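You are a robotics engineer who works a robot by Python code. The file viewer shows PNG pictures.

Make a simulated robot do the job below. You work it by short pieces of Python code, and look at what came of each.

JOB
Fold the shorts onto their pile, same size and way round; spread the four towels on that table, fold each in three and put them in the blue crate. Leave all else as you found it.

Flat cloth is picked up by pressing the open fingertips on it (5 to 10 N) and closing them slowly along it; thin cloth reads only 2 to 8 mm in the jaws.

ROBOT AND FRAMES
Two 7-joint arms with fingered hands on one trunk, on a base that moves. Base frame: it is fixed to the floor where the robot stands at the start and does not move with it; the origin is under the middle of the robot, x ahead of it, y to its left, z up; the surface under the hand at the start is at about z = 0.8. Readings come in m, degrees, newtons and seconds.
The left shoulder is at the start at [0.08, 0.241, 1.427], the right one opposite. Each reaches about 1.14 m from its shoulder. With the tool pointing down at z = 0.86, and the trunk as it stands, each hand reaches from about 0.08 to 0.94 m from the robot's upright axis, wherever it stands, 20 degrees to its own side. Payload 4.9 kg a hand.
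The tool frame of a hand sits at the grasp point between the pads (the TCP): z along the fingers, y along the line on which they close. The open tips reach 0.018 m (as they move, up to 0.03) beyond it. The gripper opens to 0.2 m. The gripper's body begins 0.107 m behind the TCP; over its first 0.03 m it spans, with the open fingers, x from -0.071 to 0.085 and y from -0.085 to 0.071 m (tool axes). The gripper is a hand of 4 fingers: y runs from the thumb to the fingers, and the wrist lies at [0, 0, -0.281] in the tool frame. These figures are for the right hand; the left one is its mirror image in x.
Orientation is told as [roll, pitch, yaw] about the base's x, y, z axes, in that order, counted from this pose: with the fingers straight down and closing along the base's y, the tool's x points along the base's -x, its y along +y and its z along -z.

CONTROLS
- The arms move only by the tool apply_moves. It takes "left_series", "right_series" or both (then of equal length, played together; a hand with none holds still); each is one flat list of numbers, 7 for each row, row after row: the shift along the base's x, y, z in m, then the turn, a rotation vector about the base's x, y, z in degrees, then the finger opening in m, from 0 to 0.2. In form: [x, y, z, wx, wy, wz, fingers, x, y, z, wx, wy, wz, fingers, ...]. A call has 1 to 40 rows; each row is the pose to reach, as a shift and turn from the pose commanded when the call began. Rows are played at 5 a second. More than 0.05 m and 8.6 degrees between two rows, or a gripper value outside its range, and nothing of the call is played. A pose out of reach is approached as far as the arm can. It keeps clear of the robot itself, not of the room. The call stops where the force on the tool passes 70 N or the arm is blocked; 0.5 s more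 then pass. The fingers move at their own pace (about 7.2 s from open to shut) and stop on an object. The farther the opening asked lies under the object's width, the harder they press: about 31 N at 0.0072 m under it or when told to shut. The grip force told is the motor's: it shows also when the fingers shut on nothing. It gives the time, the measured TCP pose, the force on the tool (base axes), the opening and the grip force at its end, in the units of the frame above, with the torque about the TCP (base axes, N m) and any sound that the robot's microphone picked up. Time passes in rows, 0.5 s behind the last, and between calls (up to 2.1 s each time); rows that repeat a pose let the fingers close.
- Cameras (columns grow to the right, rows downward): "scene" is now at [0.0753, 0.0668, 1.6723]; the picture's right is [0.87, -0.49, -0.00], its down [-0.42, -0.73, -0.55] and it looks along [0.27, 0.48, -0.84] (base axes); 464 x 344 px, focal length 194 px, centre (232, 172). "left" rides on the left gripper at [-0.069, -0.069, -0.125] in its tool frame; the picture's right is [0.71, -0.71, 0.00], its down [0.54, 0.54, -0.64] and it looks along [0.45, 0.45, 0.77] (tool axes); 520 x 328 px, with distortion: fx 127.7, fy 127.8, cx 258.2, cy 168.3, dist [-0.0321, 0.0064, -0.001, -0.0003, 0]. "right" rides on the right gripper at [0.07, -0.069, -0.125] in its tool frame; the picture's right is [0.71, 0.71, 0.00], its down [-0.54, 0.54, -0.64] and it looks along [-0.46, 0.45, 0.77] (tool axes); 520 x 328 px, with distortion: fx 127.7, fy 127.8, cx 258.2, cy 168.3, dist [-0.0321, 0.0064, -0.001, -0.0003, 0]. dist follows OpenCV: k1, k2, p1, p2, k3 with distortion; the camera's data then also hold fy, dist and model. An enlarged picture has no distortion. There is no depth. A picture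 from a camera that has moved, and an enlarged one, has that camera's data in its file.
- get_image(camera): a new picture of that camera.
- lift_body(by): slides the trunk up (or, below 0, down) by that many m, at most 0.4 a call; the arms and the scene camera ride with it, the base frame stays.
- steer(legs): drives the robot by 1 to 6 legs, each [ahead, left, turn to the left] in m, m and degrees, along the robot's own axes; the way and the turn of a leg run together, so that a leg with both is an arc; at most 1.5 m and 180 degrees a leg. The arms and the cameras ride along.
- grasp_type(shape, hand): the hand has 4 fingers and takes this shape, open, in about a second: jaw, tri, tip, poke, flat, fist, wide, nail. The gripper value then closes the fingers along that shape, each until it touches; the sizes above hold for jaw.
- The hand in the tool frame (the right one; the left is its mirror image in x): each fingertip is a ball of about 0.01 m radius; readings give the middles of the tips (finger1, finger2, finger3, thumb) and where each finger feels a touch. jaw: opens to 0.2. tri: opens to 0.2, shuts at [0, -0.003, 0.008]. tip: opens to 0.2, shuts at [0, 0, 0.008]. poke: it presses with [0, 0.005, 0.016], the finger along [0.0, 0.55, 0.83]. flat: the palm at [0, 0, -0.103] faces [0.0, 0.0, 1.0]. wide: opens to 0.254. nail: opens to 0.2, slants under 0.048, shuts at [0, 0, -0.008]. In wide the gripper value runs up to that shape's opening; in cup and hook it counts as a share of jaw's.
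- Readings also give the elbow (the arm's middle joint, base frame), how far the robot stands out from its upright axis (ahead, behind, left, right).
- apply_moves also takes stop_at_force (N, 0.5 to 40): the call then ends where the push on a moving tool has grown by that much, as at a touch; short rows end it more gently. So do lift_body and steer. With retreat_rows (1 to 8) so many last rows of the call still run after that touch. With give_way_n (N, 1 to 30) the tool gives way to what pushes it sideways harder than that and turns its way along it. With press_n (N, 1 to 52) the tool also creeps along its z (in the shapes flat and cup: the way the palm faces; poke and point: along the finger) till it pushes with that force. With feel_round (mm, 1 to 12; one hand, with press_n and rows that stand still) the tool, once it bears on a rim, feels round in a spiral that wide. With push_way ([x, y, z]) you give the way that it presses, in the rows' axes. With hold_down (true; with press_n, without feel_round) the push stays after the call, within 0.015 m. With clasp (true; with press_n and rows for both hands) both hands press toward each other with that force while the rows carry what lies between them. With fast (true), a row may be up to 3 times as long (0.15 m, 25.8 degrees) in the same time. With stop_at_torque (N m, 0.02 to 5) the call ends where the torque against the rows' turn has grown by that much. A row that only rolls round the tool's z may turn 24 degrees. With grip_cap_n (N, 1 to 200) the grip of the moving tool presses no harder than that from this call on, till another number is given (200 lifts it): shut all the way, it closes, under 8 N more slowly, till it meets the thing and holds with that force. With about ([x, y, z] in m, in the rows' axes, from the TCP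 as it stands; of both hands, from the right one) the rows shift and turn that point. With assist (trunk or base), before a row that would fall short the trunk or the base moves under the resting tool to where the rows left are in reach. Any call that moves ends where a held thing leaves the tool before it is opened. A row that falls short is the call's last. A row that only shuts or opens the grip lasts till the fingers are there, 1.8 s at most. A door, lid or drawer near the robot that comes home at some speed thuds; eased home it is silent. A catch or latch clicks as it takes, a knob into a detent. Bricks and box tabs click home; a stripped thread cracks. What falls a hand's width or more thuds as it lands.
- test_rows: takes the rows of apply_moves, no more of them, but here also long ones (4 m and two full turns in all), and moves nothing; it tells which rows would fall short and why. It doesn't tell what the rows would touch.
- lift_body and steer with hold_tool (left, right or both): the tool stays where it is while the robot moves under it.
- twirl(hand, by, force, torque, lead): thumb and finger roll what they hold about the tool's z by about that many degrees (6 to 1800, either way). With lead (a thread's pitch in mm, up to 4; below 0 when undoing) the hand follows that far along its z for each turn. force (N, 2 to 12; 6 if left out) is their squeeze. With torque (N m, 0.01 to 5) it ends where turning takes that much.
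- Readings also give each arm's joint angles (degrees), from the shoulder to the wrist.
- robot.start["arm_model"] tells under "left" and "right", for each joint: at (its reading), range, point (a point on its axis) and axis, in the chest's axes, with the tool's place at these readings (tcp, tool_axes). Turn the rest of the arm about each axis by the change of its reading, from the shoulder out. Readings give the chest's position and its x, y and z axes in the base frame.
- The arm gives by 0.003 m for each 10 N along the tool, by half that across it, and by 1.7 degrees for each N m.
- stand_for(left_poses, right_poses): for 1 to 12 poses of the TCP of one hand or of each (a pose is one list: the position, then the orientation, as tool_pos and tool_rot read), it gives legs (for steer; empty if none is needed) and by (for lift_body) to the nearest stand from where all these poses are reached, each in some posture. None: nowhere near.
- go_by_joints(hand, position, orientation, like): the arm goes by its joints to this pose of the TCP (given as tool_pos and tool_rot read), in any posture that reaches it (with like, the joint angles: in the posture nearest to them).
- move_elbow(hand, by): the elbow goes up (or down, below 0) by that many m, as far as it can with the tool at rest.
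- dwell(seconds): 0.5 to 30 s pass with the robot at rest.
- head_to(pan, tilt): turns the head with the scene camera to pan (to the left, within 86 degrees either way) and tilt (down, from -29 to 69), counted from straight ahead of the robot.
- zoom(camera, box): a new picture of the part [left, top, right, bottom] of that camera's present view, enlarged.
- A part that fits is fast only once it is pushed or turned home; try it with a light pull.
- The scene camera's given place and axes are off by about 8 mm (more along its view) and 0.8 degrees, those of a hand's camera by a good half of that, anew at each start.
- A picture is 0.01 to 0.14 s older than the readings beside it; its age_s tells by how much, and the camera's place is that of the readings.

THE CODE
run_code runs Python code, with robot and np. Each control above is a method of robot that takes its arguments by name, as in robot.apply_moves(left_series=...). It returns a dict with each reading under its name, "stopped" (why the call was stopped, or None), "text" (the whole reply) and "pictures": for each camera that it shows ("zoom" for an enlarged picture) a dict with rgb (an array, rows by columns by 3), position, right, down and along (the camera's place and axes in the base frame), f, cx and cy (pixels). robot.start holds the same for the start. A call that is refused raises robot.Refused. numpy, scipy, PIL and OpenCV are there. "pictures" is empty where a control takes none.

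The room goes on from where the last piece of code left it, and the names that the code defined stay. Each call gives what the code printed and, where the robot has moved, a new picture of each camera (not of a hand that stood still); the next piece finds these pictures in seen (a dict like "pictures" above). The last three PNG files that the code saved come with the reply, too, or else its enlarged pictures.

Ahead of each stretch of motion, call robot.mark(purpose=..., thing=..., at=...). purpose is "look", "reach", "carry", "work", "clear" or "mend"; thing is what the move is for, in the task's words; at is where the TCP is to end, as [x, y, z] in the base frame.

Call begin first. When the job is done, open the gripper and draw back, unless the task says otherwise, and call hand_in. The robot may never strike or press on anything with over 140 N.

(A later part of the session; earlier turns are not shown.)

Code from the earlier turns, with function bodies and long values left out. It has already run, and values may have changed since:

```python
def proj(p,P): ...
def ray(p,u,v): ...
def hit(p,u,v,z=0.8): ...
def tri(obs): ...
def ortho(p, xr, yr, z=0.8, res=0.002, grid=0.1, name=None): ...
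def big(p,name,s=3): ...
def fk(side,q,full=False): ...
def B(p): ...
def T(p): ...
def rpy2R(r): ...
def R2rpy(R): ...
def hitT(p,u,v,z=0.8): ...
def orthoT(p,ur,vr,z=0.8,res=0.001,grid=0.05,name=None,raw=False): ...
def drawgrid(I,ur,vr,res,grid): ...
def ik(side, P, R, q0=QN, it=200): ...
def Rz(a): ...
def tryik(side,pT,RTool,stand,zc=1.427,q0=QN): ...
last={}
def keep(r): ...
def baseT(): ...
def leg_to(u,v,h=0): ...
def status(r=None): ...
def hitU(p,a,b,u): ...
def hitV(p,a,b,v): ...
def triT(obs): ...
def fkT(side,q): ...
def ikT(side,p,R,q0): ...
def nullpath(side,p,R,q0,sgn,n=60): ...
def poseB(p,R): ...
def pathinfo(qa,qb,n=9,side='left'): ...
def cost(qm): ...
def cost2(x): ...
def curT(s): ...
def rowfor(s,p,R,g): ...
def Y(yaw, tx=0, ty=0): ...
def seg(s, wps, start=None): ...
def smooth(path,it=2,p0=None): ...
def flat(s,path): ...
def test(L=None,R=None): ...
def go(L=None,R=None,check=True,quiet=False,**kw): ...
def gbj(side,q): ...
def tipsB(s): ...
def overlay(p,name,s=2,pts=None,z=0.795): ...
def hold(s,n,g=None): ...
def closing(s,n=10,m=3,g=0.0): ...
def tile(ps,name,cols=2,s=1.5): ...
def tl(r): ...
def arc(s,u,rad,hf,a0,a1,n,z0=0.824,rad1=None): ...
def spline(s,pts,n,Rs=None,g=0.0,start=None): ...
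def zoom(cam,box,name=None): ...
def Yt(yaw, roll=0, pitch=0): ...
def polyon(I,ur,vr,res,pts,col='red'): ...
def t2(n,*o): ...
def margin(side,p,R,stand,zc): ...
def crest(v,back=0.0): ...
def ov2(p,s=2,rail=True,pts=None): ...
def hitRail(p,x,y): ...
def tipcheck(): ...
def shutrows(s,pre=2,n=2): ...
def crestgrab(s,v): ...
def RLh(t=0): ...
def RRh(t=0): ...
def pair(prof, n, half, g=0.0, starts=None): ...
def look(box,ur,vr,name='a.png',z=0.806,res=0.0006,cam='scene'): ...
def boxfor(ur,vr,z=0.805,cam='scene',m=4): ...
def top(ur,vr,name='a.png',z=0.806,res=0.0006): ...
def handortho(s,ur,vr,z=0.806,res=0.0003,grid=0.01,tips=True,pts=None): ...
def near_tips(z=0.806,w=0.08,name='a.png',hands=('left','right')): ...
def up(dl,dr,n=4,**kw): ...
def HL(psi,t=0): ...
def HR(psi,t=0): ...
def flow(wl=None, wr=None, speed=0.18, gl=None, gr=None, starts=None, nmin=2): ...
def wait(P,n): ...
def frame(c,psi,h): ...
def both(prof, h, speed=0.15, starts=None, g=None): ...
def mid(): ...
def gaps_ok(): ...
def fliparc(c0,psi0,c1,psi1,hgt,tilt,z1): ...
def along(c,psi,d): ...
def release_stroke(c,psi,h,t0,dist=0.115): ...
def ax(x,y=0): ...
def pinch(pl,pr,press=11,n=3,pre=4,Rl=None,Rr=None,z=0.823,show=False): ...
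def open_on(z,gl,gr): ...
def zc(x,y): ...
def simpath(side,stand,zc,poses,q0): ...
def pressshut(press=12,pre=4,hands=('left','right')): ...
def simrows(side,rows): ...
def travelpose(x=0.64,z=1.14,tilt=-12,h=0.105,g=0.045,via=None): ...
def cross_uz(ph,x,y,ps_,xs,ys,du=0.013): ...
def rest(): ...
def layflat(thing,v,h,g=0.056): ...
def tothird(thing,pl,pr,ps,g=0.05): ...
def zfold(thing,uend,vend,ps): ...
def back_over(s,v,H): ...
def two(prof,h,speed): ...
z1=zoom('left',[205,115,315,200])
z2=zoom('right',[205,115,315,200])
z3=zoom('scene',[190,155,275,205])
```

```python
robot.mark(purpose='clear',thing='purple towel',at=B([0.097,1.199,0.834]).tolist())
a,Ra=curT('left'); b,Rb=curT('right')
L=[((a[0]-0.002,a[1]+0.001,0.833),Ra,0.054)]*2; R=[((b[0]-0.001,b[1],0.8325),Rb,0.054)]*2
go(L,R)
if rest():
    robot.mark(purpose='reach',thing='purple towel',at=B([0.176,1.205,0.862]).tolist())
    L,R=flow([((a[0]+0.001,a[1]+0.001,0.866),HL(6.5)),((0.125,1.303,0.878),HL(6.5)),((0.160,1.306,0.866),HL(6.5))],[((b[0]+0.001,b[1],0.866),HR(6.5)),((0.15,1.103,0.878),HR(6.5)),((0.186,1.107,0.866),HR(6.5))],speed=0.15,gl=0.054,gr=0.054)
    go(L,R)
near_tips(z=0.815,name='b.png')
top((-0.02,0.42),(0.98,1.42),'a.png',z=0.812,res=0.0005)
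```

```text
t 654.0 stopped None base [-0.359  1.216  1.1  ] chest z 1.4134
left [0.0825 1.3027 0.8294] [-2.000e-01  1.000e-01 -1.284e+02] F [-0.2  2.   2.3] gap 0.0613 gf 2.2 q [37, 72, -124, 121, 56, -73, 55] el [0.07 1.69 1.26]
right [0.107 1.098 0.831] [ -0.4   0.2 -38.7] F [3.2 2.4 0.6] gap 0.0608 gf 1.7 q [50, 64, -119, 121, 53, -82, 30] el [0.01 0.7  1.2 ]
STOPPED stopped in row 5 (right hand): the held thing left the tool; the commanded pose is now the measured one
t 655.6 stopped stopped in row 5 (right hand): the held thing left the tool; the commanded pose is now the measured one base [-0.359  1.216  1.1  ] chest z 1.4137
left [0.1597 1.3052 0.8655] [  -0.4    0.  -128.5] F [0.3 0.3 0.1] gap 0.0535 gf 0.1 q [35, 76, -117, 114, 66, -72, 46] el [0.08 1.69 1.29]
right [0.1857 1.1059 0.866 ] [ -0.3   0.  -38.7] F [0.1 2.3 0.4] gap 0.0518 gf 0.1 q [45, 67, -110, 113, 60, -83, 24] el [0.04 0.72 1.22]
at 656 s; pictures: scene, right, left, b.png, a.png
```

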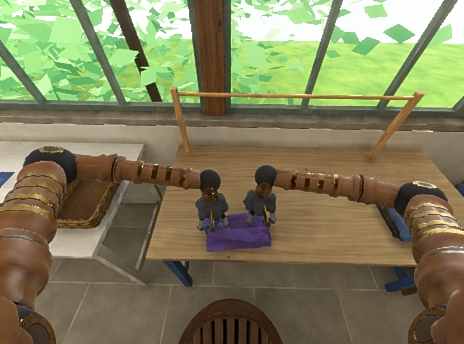

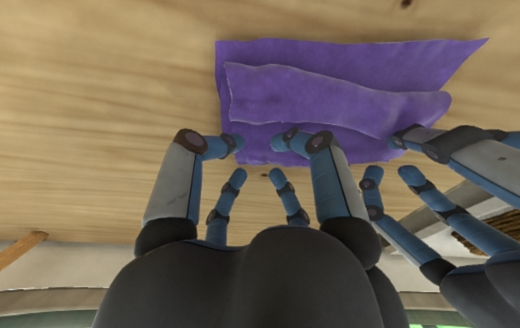

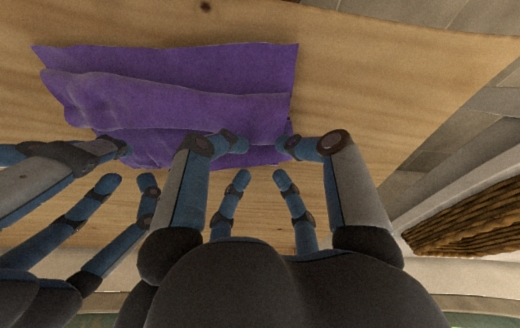

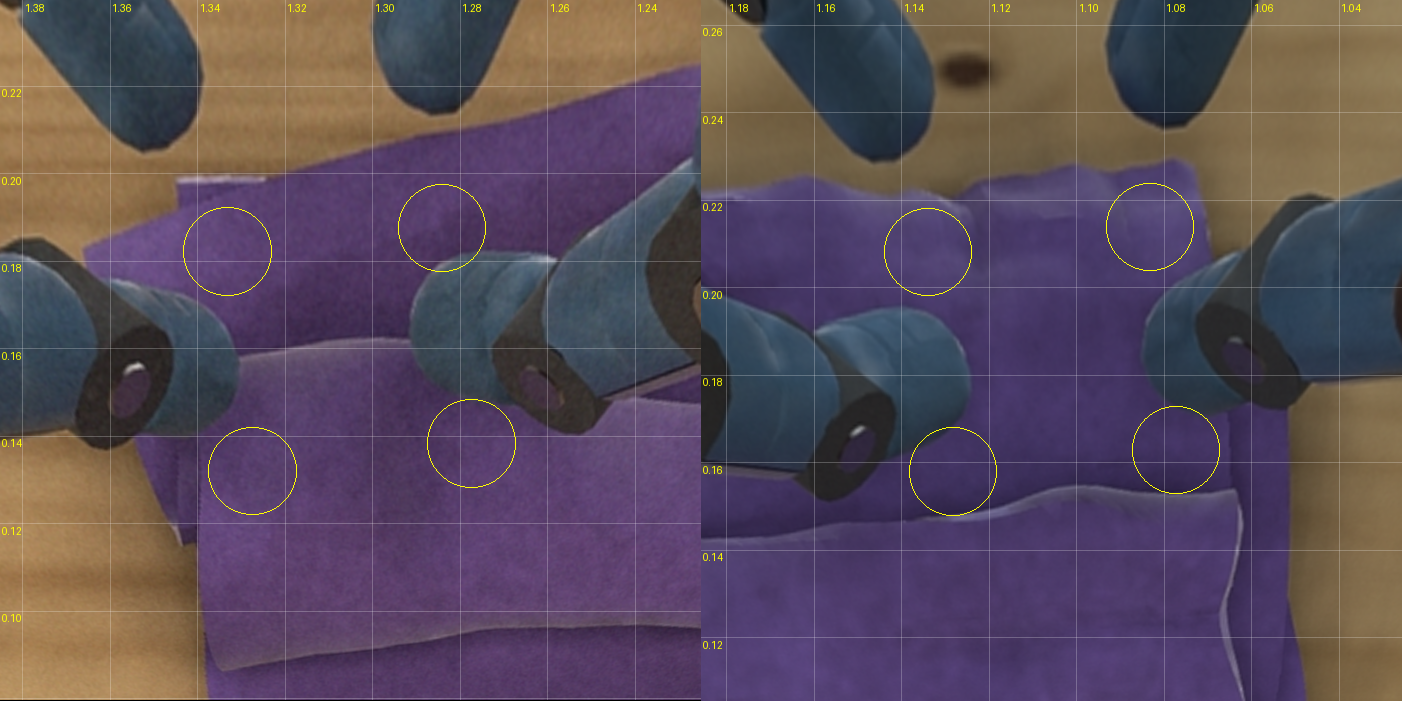

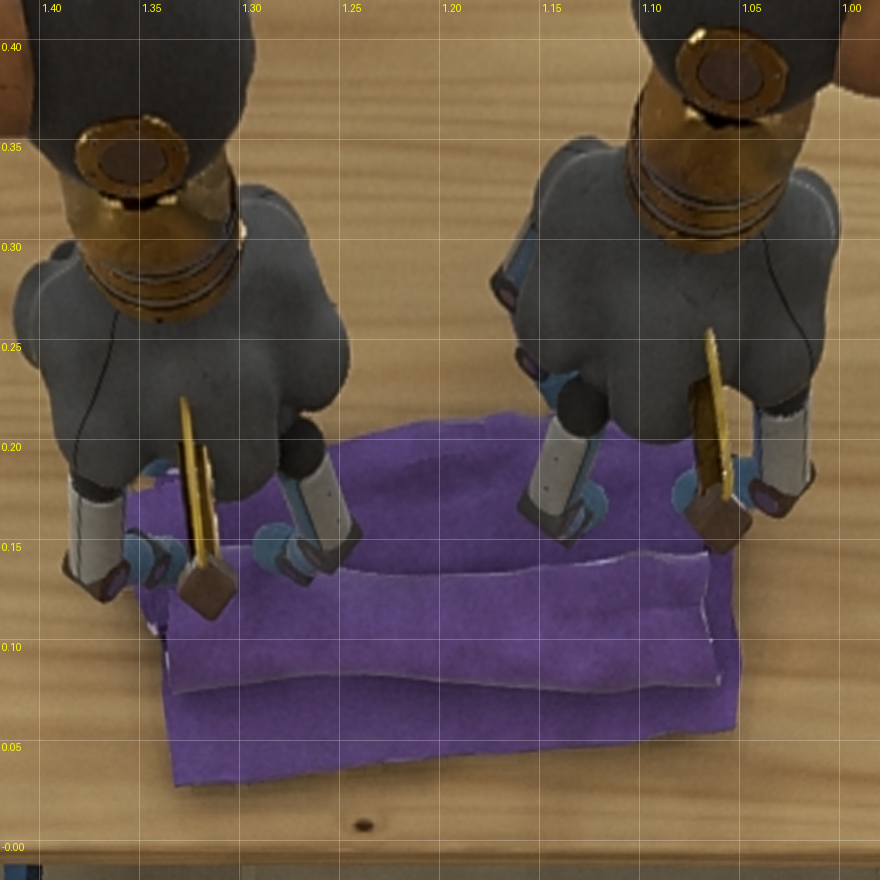

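```python
z1=zoom('left',[30,30,310,180]); z2=zoom('right',[200,30,480,180]); z3=zoom('scene',[196,205,280,260])
big(z1,'a.png',2); big(z2,'b.png',2); big(z3,'c.png',2)
```

```text
at 656 s; pictures: a.png, b.png, c.png
```

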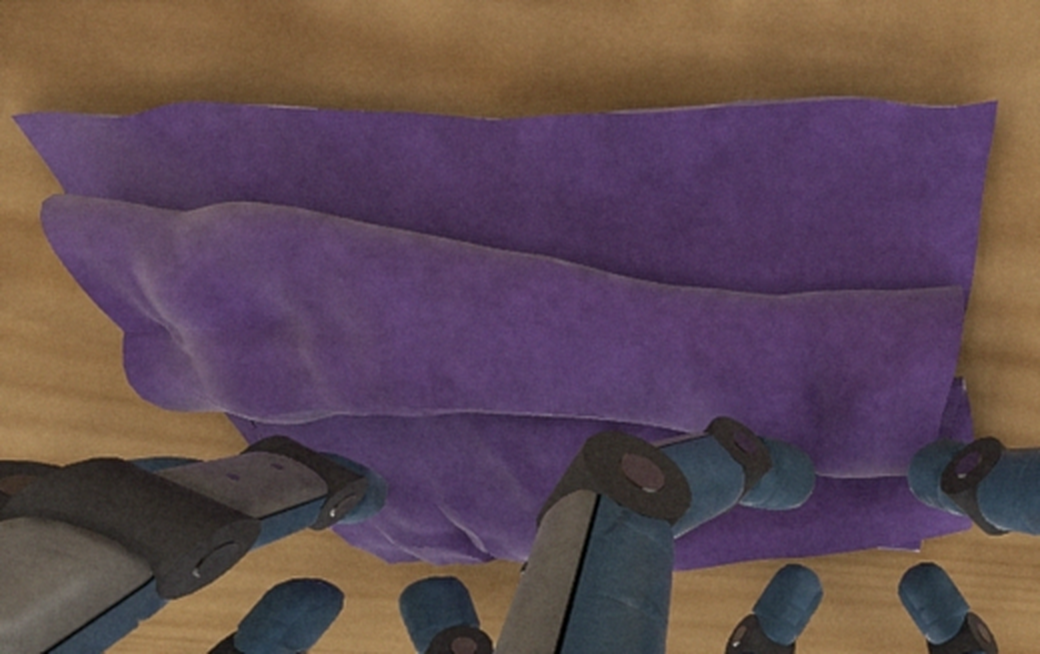

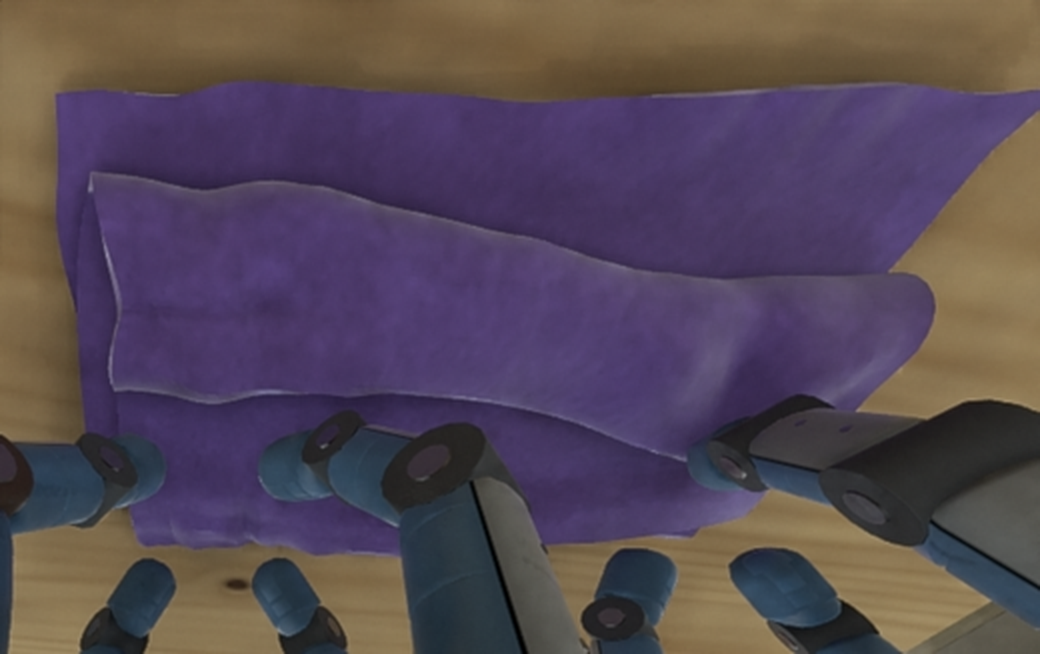

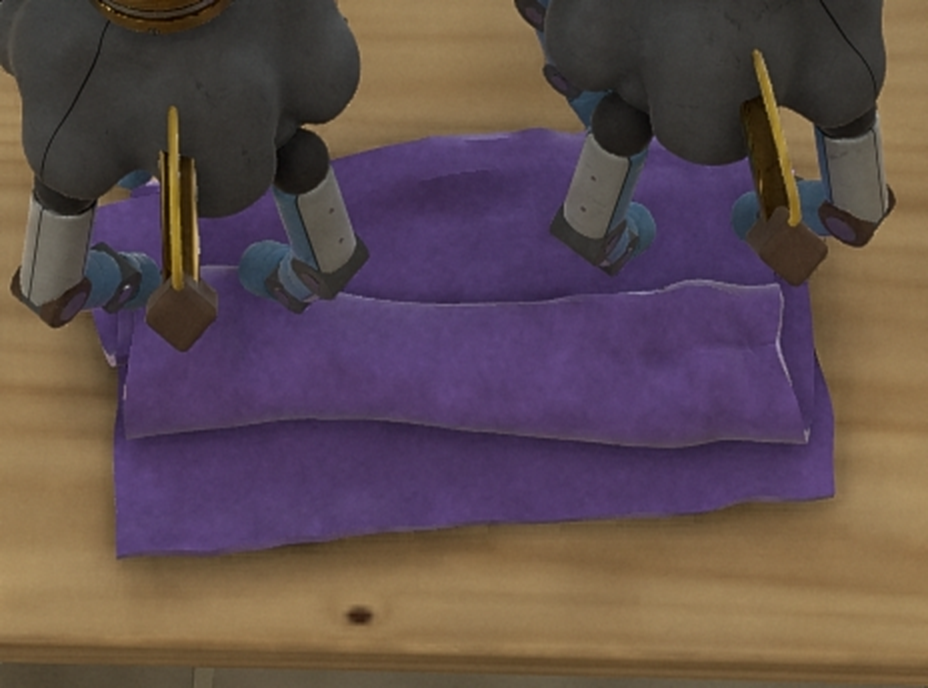

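```python
for nm,a,b,c in [('far R',(130,385),(112,388),(780,287)),('near R',(48,198),(91,174),(808,441)),('near L',(963,288),(918,274),(127,438)),('bot R',(13,116),(56,94),(834,496)),('bot L',(997,101),(1046,90),(117,557)),('far hem R',(388,563),(138,543),None)]:
    o=[(z1,a[0]/2,a[1]/2),(z2,b[0]/2,b[1]/2)]
    print(nm,triT(o), triT([o[1],(z3,c[0]/2,c[1]/2)])[0] if c else None)
# far edge of the flap: intersect the two views' curves
import numpy as np
e1=[(200,411),(260,421),(350,414),(480,409),(600,418),(680,430),(830,475),(900,474)]
e2=[(112,388),(215,402),(290,392),(400,391),(500,403),(570,420),(630,443),(685,459)]
for z in (0.82,0.83,0.84):
    print(z,'L',[tuple(hitT(z1,x/2,y/2,z)[:2].round(3)) for x,y in e1]); print('   R',[tuple(hitT(z2,x/2,y/2,z)[:2].round(3)) for x,y in e2])
```

```text
far R (array([0.1426, 1.0675, 0.8383]), array([0.0016, 0.0016])) [0.2091 1.0371 0.6633]
near R (array([0.0924, 1.0598, 0.8168]), array([0.002, 0.002])) [0.091  1.0526 0.7763]
near L (array([0.0869, 1.3371, 0.8082]), array([0.0009, 0.0009])) [0.0813 1.3364 0.8055]
bot R (array([0.0753, 1.0475, 0.8013]), array([0.0017, 0.0017])) [0.0711 1.0419 0.77  ]
bot L (array([0.0408, 1.3365, 0.7986]), array([0., 0.])) [0.0366 1.3373 0.795 ]
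far hem R (array([0.2412, 1.072 , 0.8034]), array([0.0037, 0.0037])) None
0.82 L [(np.float64(0.158), np.float64(1.059)), (np.float64(0.16), np.float64(1.078)), (np.float64(0.153), np.float64(1.114)), (np.float64(0.145), np.float64(1.164)), (np.float64(0.144), np.float64(1.208)), (np.float64(0.146), np.float64(1.238)), (np.float64(0.159), np.float64(1.298)), (np.float64(0.155), np.float64(1.327))]
   R [(np.float64(0.151), np.float64(1.064)), (np.float64(0.152), np.float64(1.103)), (np.float64(0.145), np.float64(1.13)), (np.float64(0.14), np.float64(1.171)), (np.float64(0.141), np.float64(1.21)), (np.float64(0.144), np.float64(1.24)), (np.float64(0.15), np.float64(1.27)), (np.float64(0.154), np.float64(1.297))]
0.83 L [(np.float64(0.152), np.float64(1.072)), (np.float64(0.154), np.float64(1.091)), (np.float64(0.148), np.float64(1.125)), (np.float64(0.141), np.float64(1.171)), (np.float64(0.139), np.float64(1.213)), (np.float64(0.141), np.float64(1.241)), (np.float64(0.153), np.float64(1.297)), (np.float64(0.15), np.float64(1.325))]
   R [(np.float64(0.147), np.float64(1.066)), (np.float64(0.148), np.float64(1.102)), (np.float64(0.142), np.float64(1.128)), (np.float64(0.137), np.float64(1.167)), (np.float64(0.137), np.float64(1.204)), (np.float64(0.141), np.float64(1.232)), (np.float64(0.146), np.float64(1.26)), (np.float64(0.15), np.float64(1.286))]
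0.84 L [(np.float64(0.147), np.float64(1.086)), (np.float64(0.148), np.float64(1.104)), (np.float64(0.142), np.float64(1.135)), (np.float64(0.136), np.float64(1.179)), (np.float64(0.135), np.float64(1.218)), (np.float64(0.136), np.float64(1.244)), (np.float64(0.148), np.float64(1.297)), (np.float64(0.144), np.float64(1.323))]
   R [(np.float64(0.144), np.float64(1.068)), (np.float64(0.145), np.float64(1.102)), (np.float64(0.138), np.float64(1.126)), (np.float64(0.134), np.float64(1.162)), (np.float64(0.134), np.float64(1.197)), (np.float64(0.137), np.float64(1.224)), (np.float64(0.143), np.float64(1.25)), (np.float64(0.146), np.float64(1.274))]
at 656 s; pictures: none, as the robot has not moved
```

```python
tl=22
def tcp_from_far(u,v,z,ps,t=tl):
    c,s=np.cos(np.radians(t)),np.sin(np.radians(t)); d=Rz(ps)@np.array([0.026*c-0.008*s,0,-0.026*s-0.008*c]); return np.array([u,v,z])-d
PL=[(0.186,0.853),(0.172,0.828),(0.137,0.828),(0.108,0.838),(0.08,0.848),(0.050,0.842)]
PR=[(0.192,0.853),(0.170,0.828),(0.133,0.828),(0.110,0.838),(0.087,0.848),(0.062,0.842)]
wl=[(tcp_from_far(u,1.298-(0.18-u)*0.05,z,2),HL(2,tl if i else 17)) for i,(u,z) in enumerate(PL)]
wr=[(tcp_from_far(u,1.106-(0.18-u)*0.05,z,3),HR(3,tl if i else 17)) for i,(u,z) in enumerate(PR)]
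L,R=flow(wl,wr,speed=0.075,gl=0.054,gr=0.054)
print(len(L),test(L,R))
robot.mark(purpose='mend',thing='purple towel',at=B([0.035,1.195,0.86]).tolist())
go(L,R)
z1=zoom('left',[30,30,330,230]); z2=zoom('right',[190,30,490,230]); tile([z1,z2],'b.png',s=1.4)
top((-0.02,0.42),(0.98,1.42),'a.png',z=0.812,res=0.0005)
```

```text
15 True
t 659.1 stopped None base [-0.359  1.216  1.1  ] chest z 1.4131
left [0.0292 1.2905 0.8592] [ -15.7  -15.2 -130.9] F [ 1.5 -0.3  1.2] gap 0.0535 gf 0.0 q [36, 72, -118, 115, 83, -75, 38] el [0.07 1.68 1.26]
right [0.0407 1.0986 0.8597] [-15.8  15.4 -44. ] F [0.9 2.9 1.3] gap 0.0532 gf 0.1 q [49, 62, -114, 117, 76, -90, 27] el [0.01 0.71 1.19]
at 659 s; pictures: scene, right, left, b.png, a.png
```

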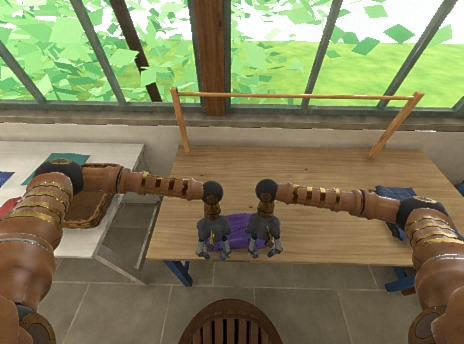

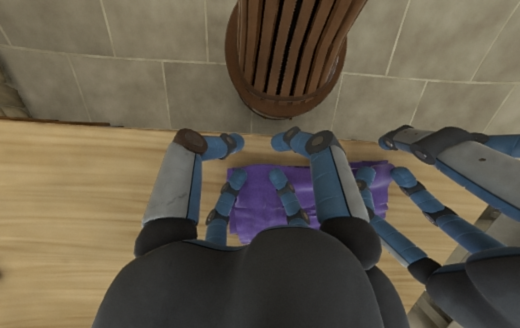

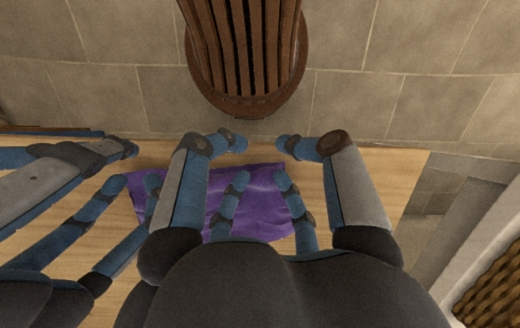

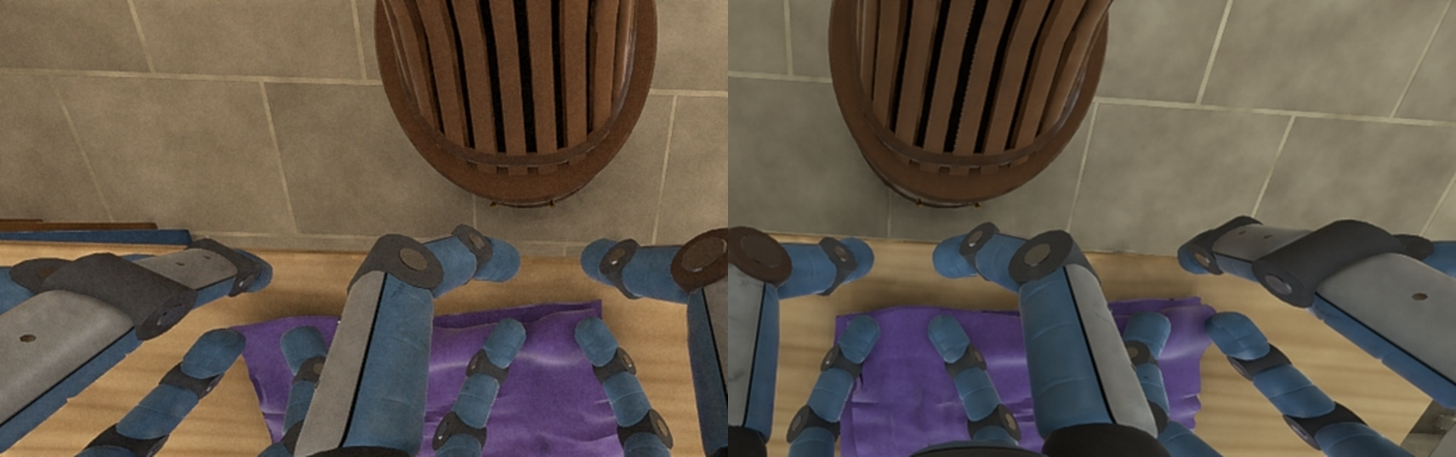

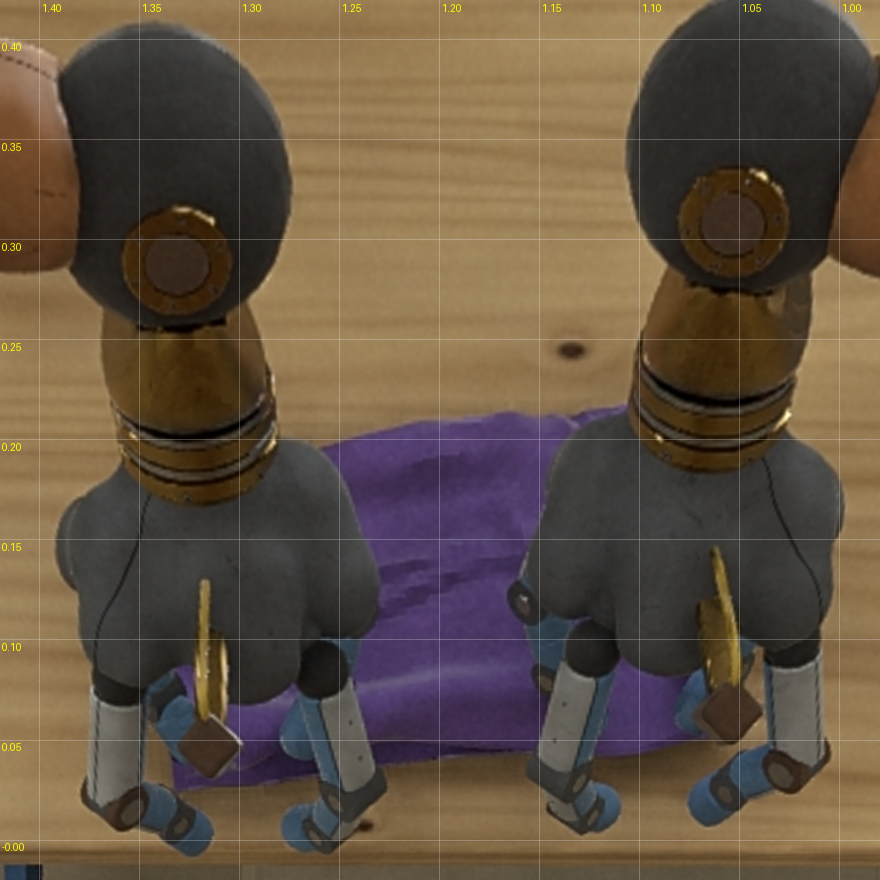

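```python
a,Ra=curT('left'); b,Rb=curT('right')
robot.mark(purpose='reach',thing='purple towel',at=B([0.172,1.205,0.862]).tolist())
L,R=flow([((a[0]+0.01,a[1],0.885),HL(3,18)),((0.10,1.297,0.897),HL(6,8)),((0.156,1.302,0.866),HL(10))],[((b[0]+0.01,b[1],0.885),HR(3,18)),((0.12,1.103,0.897),HR(4,8)),((0.184,1.108,0.866),HR(5))],speed=0.15,gl=0.054,gr=0.054)
go(L,R)
near_tips(z=0.815,name='b.png')
top((-0.02,0.42),(0.98,1.42),'a.png',z=0.812,res=0.0005)
```

```text
t 661.1 stopped None base [-0.359  1.216  1.1  ] chest z 1.4137
left [0.1553 1.3021 0.8659] [  -0.3    0.  -125.1] F [0.7 0.7 0.7] gap 0.0535 gf 0.1 q [35, 76, -117, 115, 65, -73, 50] el [0.08 1.69 1.29]
right [0.1845 1.1082 0.866 ] [ -0.2  -0.1 -40.2] F [ 1.  -0.1  0.8] gap 0.0532 gf 0.0 q [45, 66, -110, 113, 60, -83, 25] el [0.04 0.73 1.22]
at 661 s; pictures: scene, right, left, b.png, a.png
```

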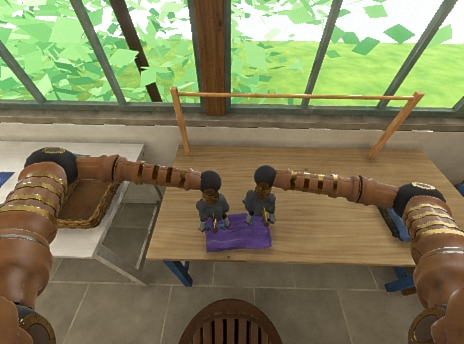

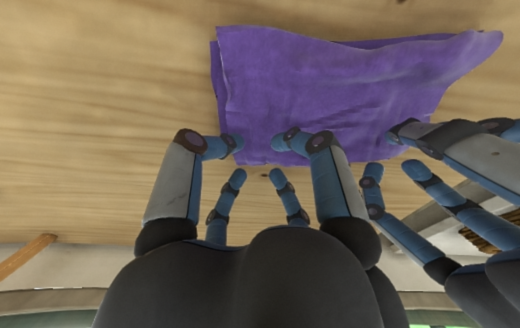

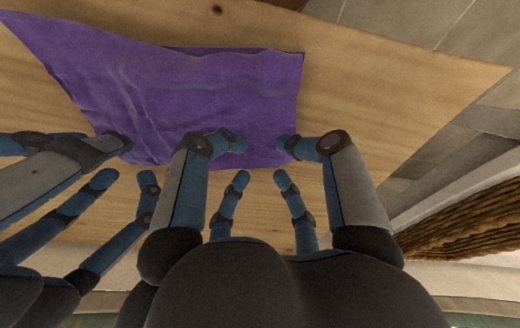

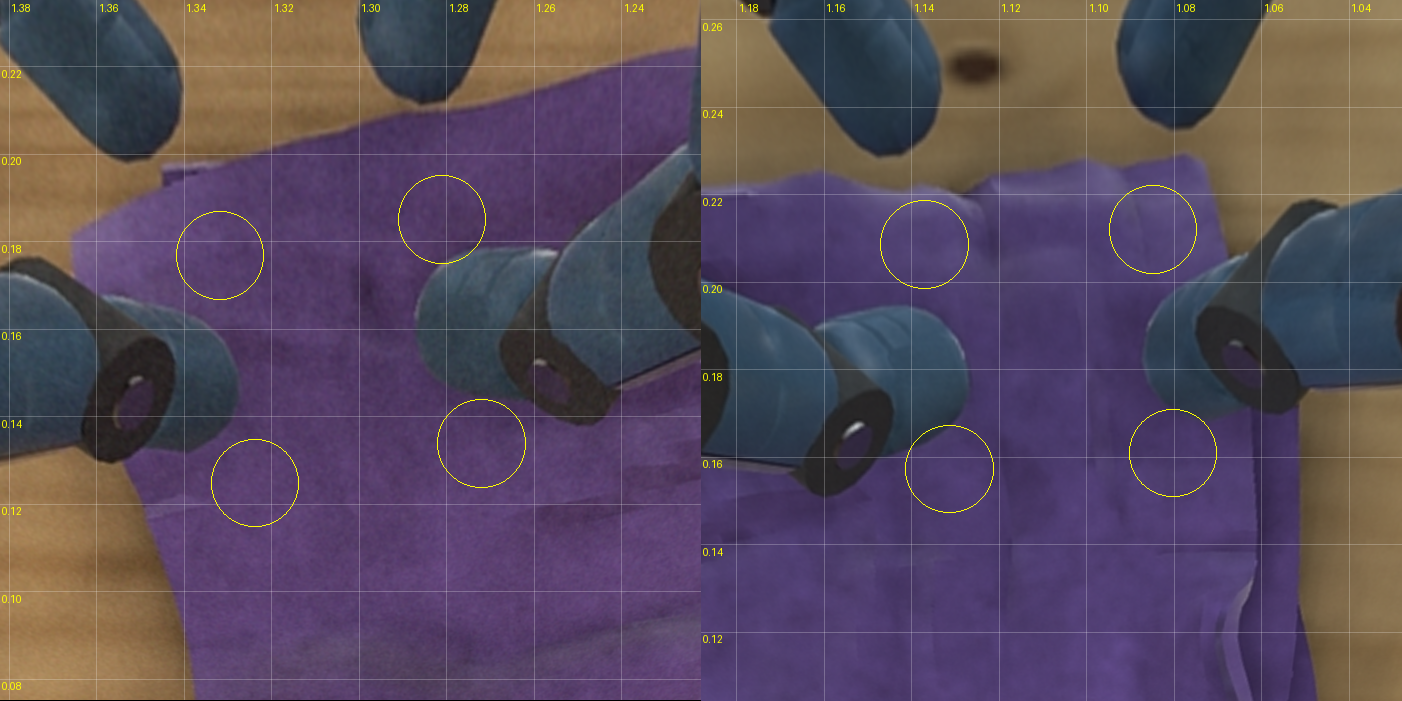

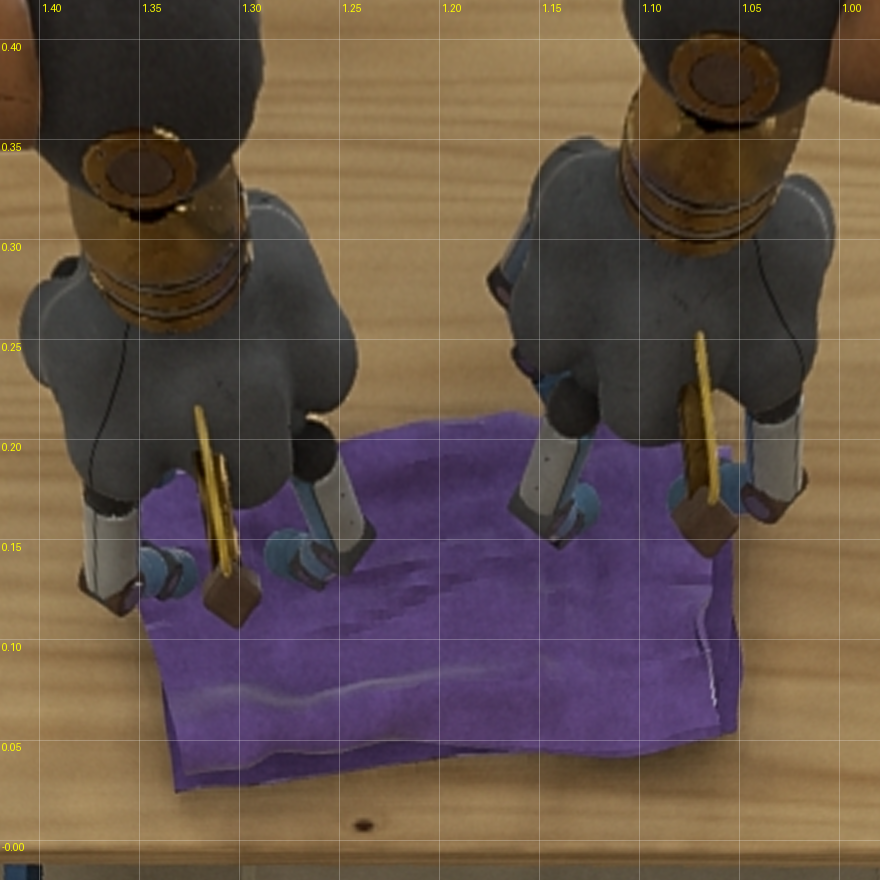

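```python
robot.mark(purpose='reach',thing='purple towel',at=B([0.166,1.204,0.83]).tolist())
L=seg('left',[(2,(0.157,1.302,0.833),HL(8),None)]); R=seg('right',[(2,(0.175,1.106,0.833),HR(4),None)])
go(L,R,quiet=True)
if rest(): pressshut(press=12,pre=3)
z1=zoom('left',[190,90,330,200]); z2=zoom('right',[190,90,330,200]); tile([z1,z2],'a.png',s=1.4)
```

```text
pressed [(array([0.1571, 1.3017, 0.8297]), [-1.1, -1.6, 5.4]), (array([0.1744, 1.1065, 0.8276]), [0.3, 2.1, 9.9])]
t 665.5 stopped None base [-0.359  1.216  1.1  ] chest z 1.4139
left [0.1575 1.2996 0.8304] [   0.4   -0.3 -126.8] F [ 0.7 -6.4  6.1] gap 0.0193 gf 31.5 q [35, 74, -119, 111, 63, -70, 48] el [0.08 1.68 1.27]
right [0.1737 1.1088 0.8271] [  0.4   0.5 -40.6] F [0.5 7.  6.8] gap 0.0308 gf 30.8 q [46, 64, -113, 111, 57, -80, 25] el [0.03 0.73 1.2 ]
at 666 s; pictures: scene, right, left, a.png
```

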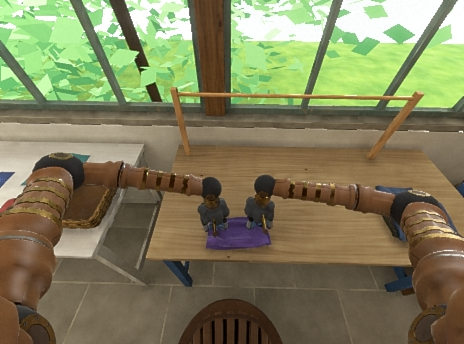

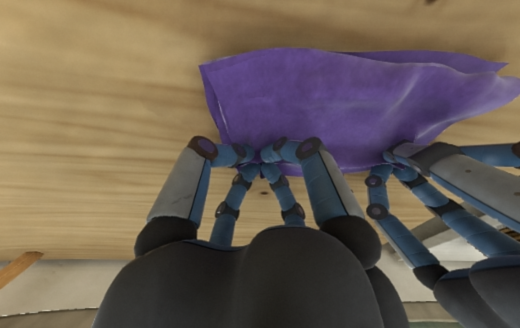

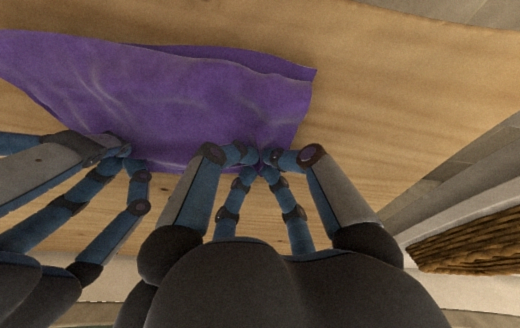

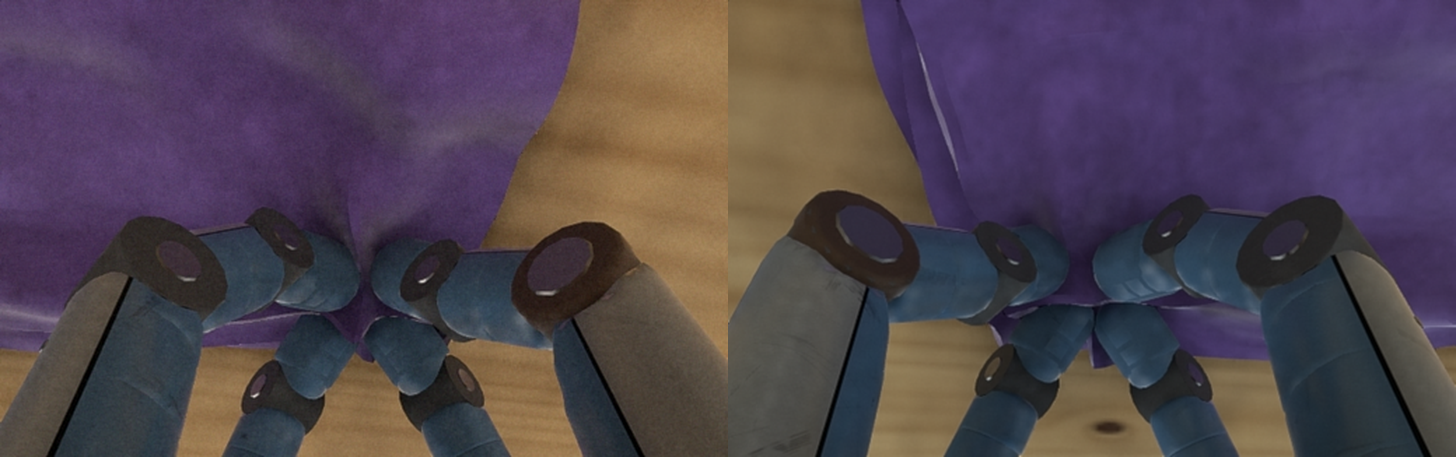

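```python
m,ps,h=mid(); print(m,ps,h)
robot.mark(purpose='carry',thing='purple towel',at=B([0.245,1.18,1.11]).tolist())
L,R=both([(0.160,1.203,0.89,5,0),(0.176,1.198,0.985,4,-2),(0.245,1.18,1.11,2,-6)],0.092,speed=0.16)
go(L,R)
pS=zoom('scene',[180,130,300,230]); big(pS,'a.png',2)
pl_=zoom('left',[200,80,320,156]); pr_=zoom('right',[200,80,320,156]); tile([pl_,pr_],'b.png',s=1.3)
```

```text
[0.16560375 1.20417419 0.82875   ] 4.8280542110278555 0.09571650850297451
t 668.1 stopped None base [-0.359  1.216  1.1  ] chest z 1.4155
left [0.2423 1.2729 1.1077] [   3.8    4.1 -132.7] F [-0.8 -2.4 -0.5] gap 0.0188 gf 30.5 q [32, 94, -96, 116, 85, -82, 40] el [0.11 1.67 1.44]
right [0.2493 1.0856 1.107 ] [  3.8  -4.5 -43.4] F [ 0.2  5.5 -0.5] gap 0.0302 gf 30.7 q [45, 81, -87, 120, 77, -96, 28] el [0.07 0.7  1.34]
at 669 s; pictures: scene, right, left, a.png, b.png
```

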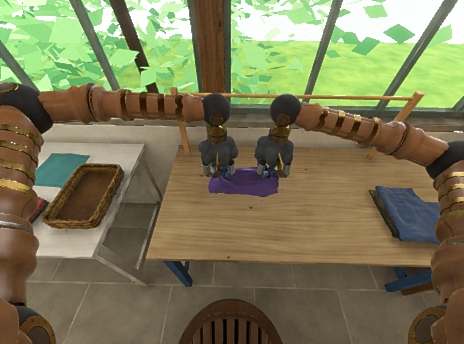

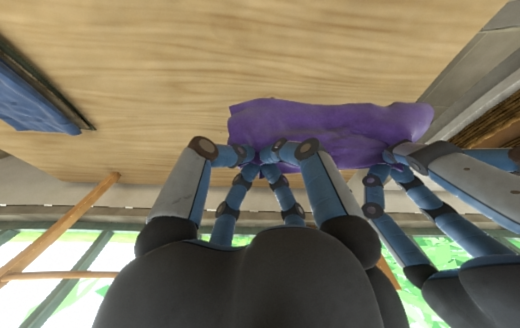

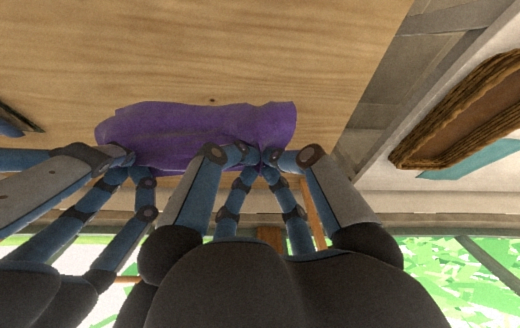

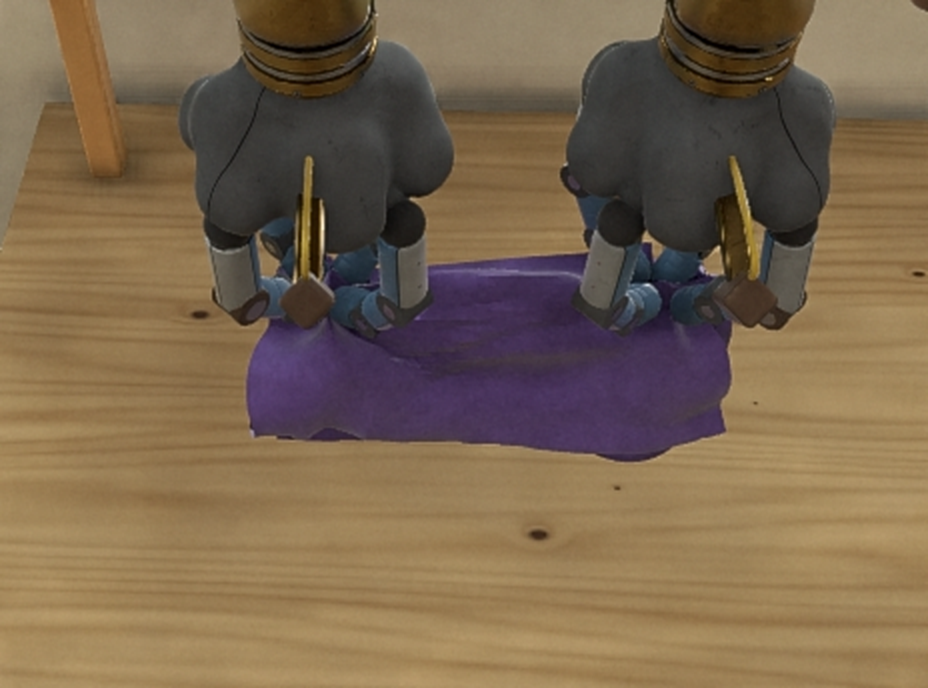

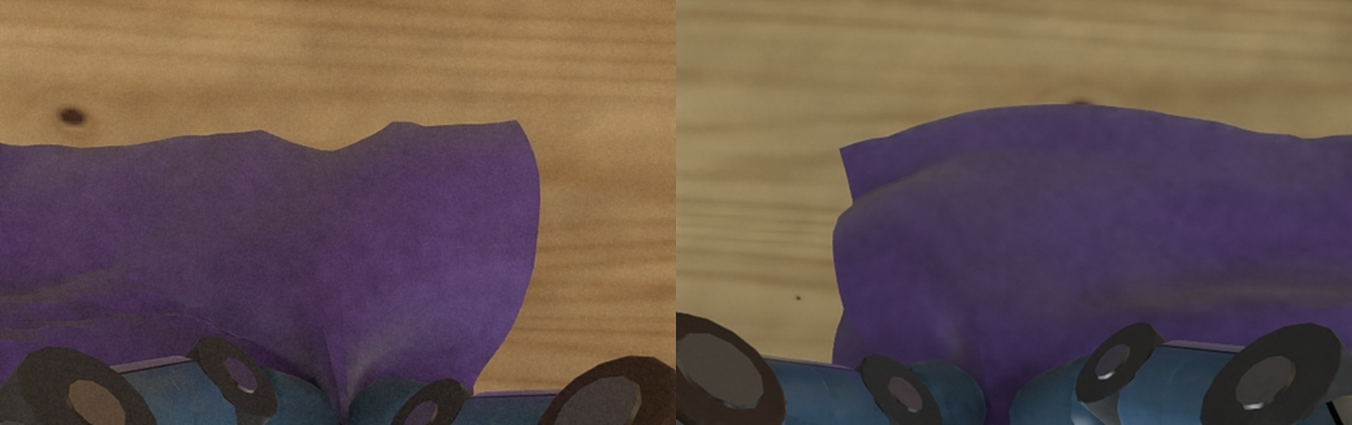

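```python
print('fold L',triT([(pl_,516/1.3,121/1.3),(pS,251/2,435/2)]))
print('fold R',triT([(pr_,(840-676)/1.3,148/1.3),(pS,725/2,432/2)]))
b=baseT(); e=T(last['right_elbow']); rel=Rz(-b[2])@(e-np.array([b[0],b[1],0])); print('elbow after', np.array([-0.33,0.25,0])+Rz(-25)@rel)
robot.mark(purpose='carry',thing='purple towel',at=B([0.2,-0.05,1.11]).tolist())
status(robot.steer(legs=[leg_to(-0.335,0.25,-25)]))
print(mid())
z3=zoom('scene',[200,150,340,255]); big(z3,'a.png',2)
```

```text
fold L (array([0.1986, 1.3228, 1.0085]), array([0.0023, 0.0023]))
fold R (array([0.2283, 1.03  , 0.9737]), array([0.0009, 0.0009]))
elbow after [-0.17051761 -0.40222469  1.345     ]
t 674.5 stopped None base [ -0.343   0.285 -26.4  ] chest z 1.4154
left [0.2137 0.0518 1.1077] [   3.9    4.1 -160.4] F [-1.5 -2.4 -0.4] gap 0.0188 gf 31.1 q [32, 94, -96, 116, 85, -82, 40] el [0.28 0.47 1.44]
right [ 0.1325 -0.1172  1.1072] [  3.9  -4.6 -71.1] F [2.4 0.9 0.1] gap 0.03 gf 31.0 q [45, 81, -87, 120, 77, -96, 28] el [-0.21 -0.38  1.34]
(array([ 0.17311832, -0.03270719,  1.10745   ]), np.float64(-25.665162345525935), np.float64(0.09373773253071574))
at 675 s; pictures: scene, right, left, a.png
```

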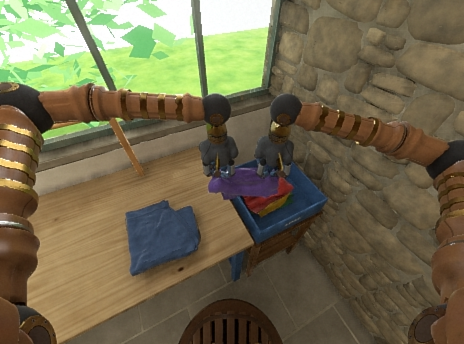

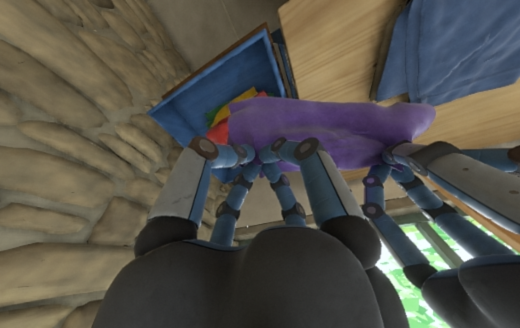

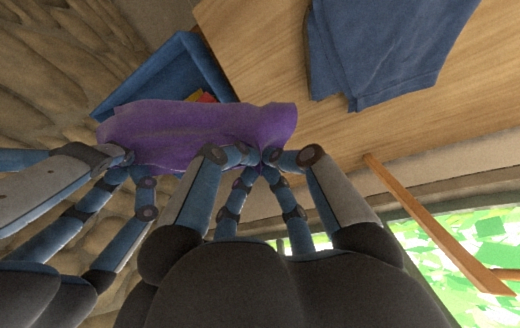

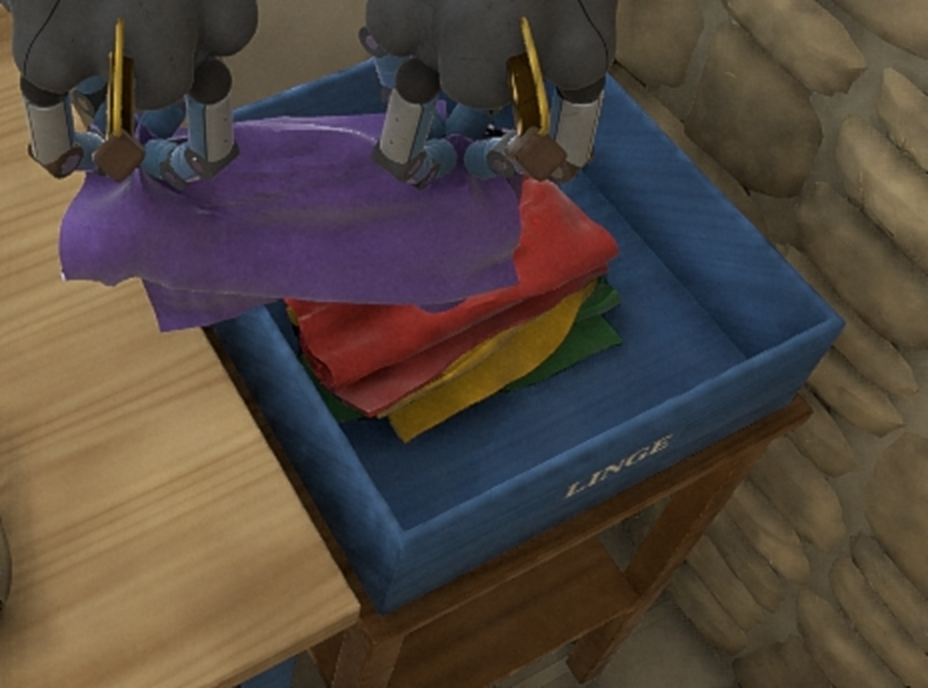

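```python
z4=zoom('scene',[198,160,288,215]); big(z4,'a.png',2)
pl_=zoom('left',[170,70,330,180]); pr_=zoom('right',[300,70,460,180]); pr2=zoom('right',[190,70,350,180]); pl2=zoom('left',[70,70,230,180]); tile([pl_,pr_,pl2,pr2],'b.png',s=1.4)
```

```text
at 675 s; pictures: a.png, b.png
```

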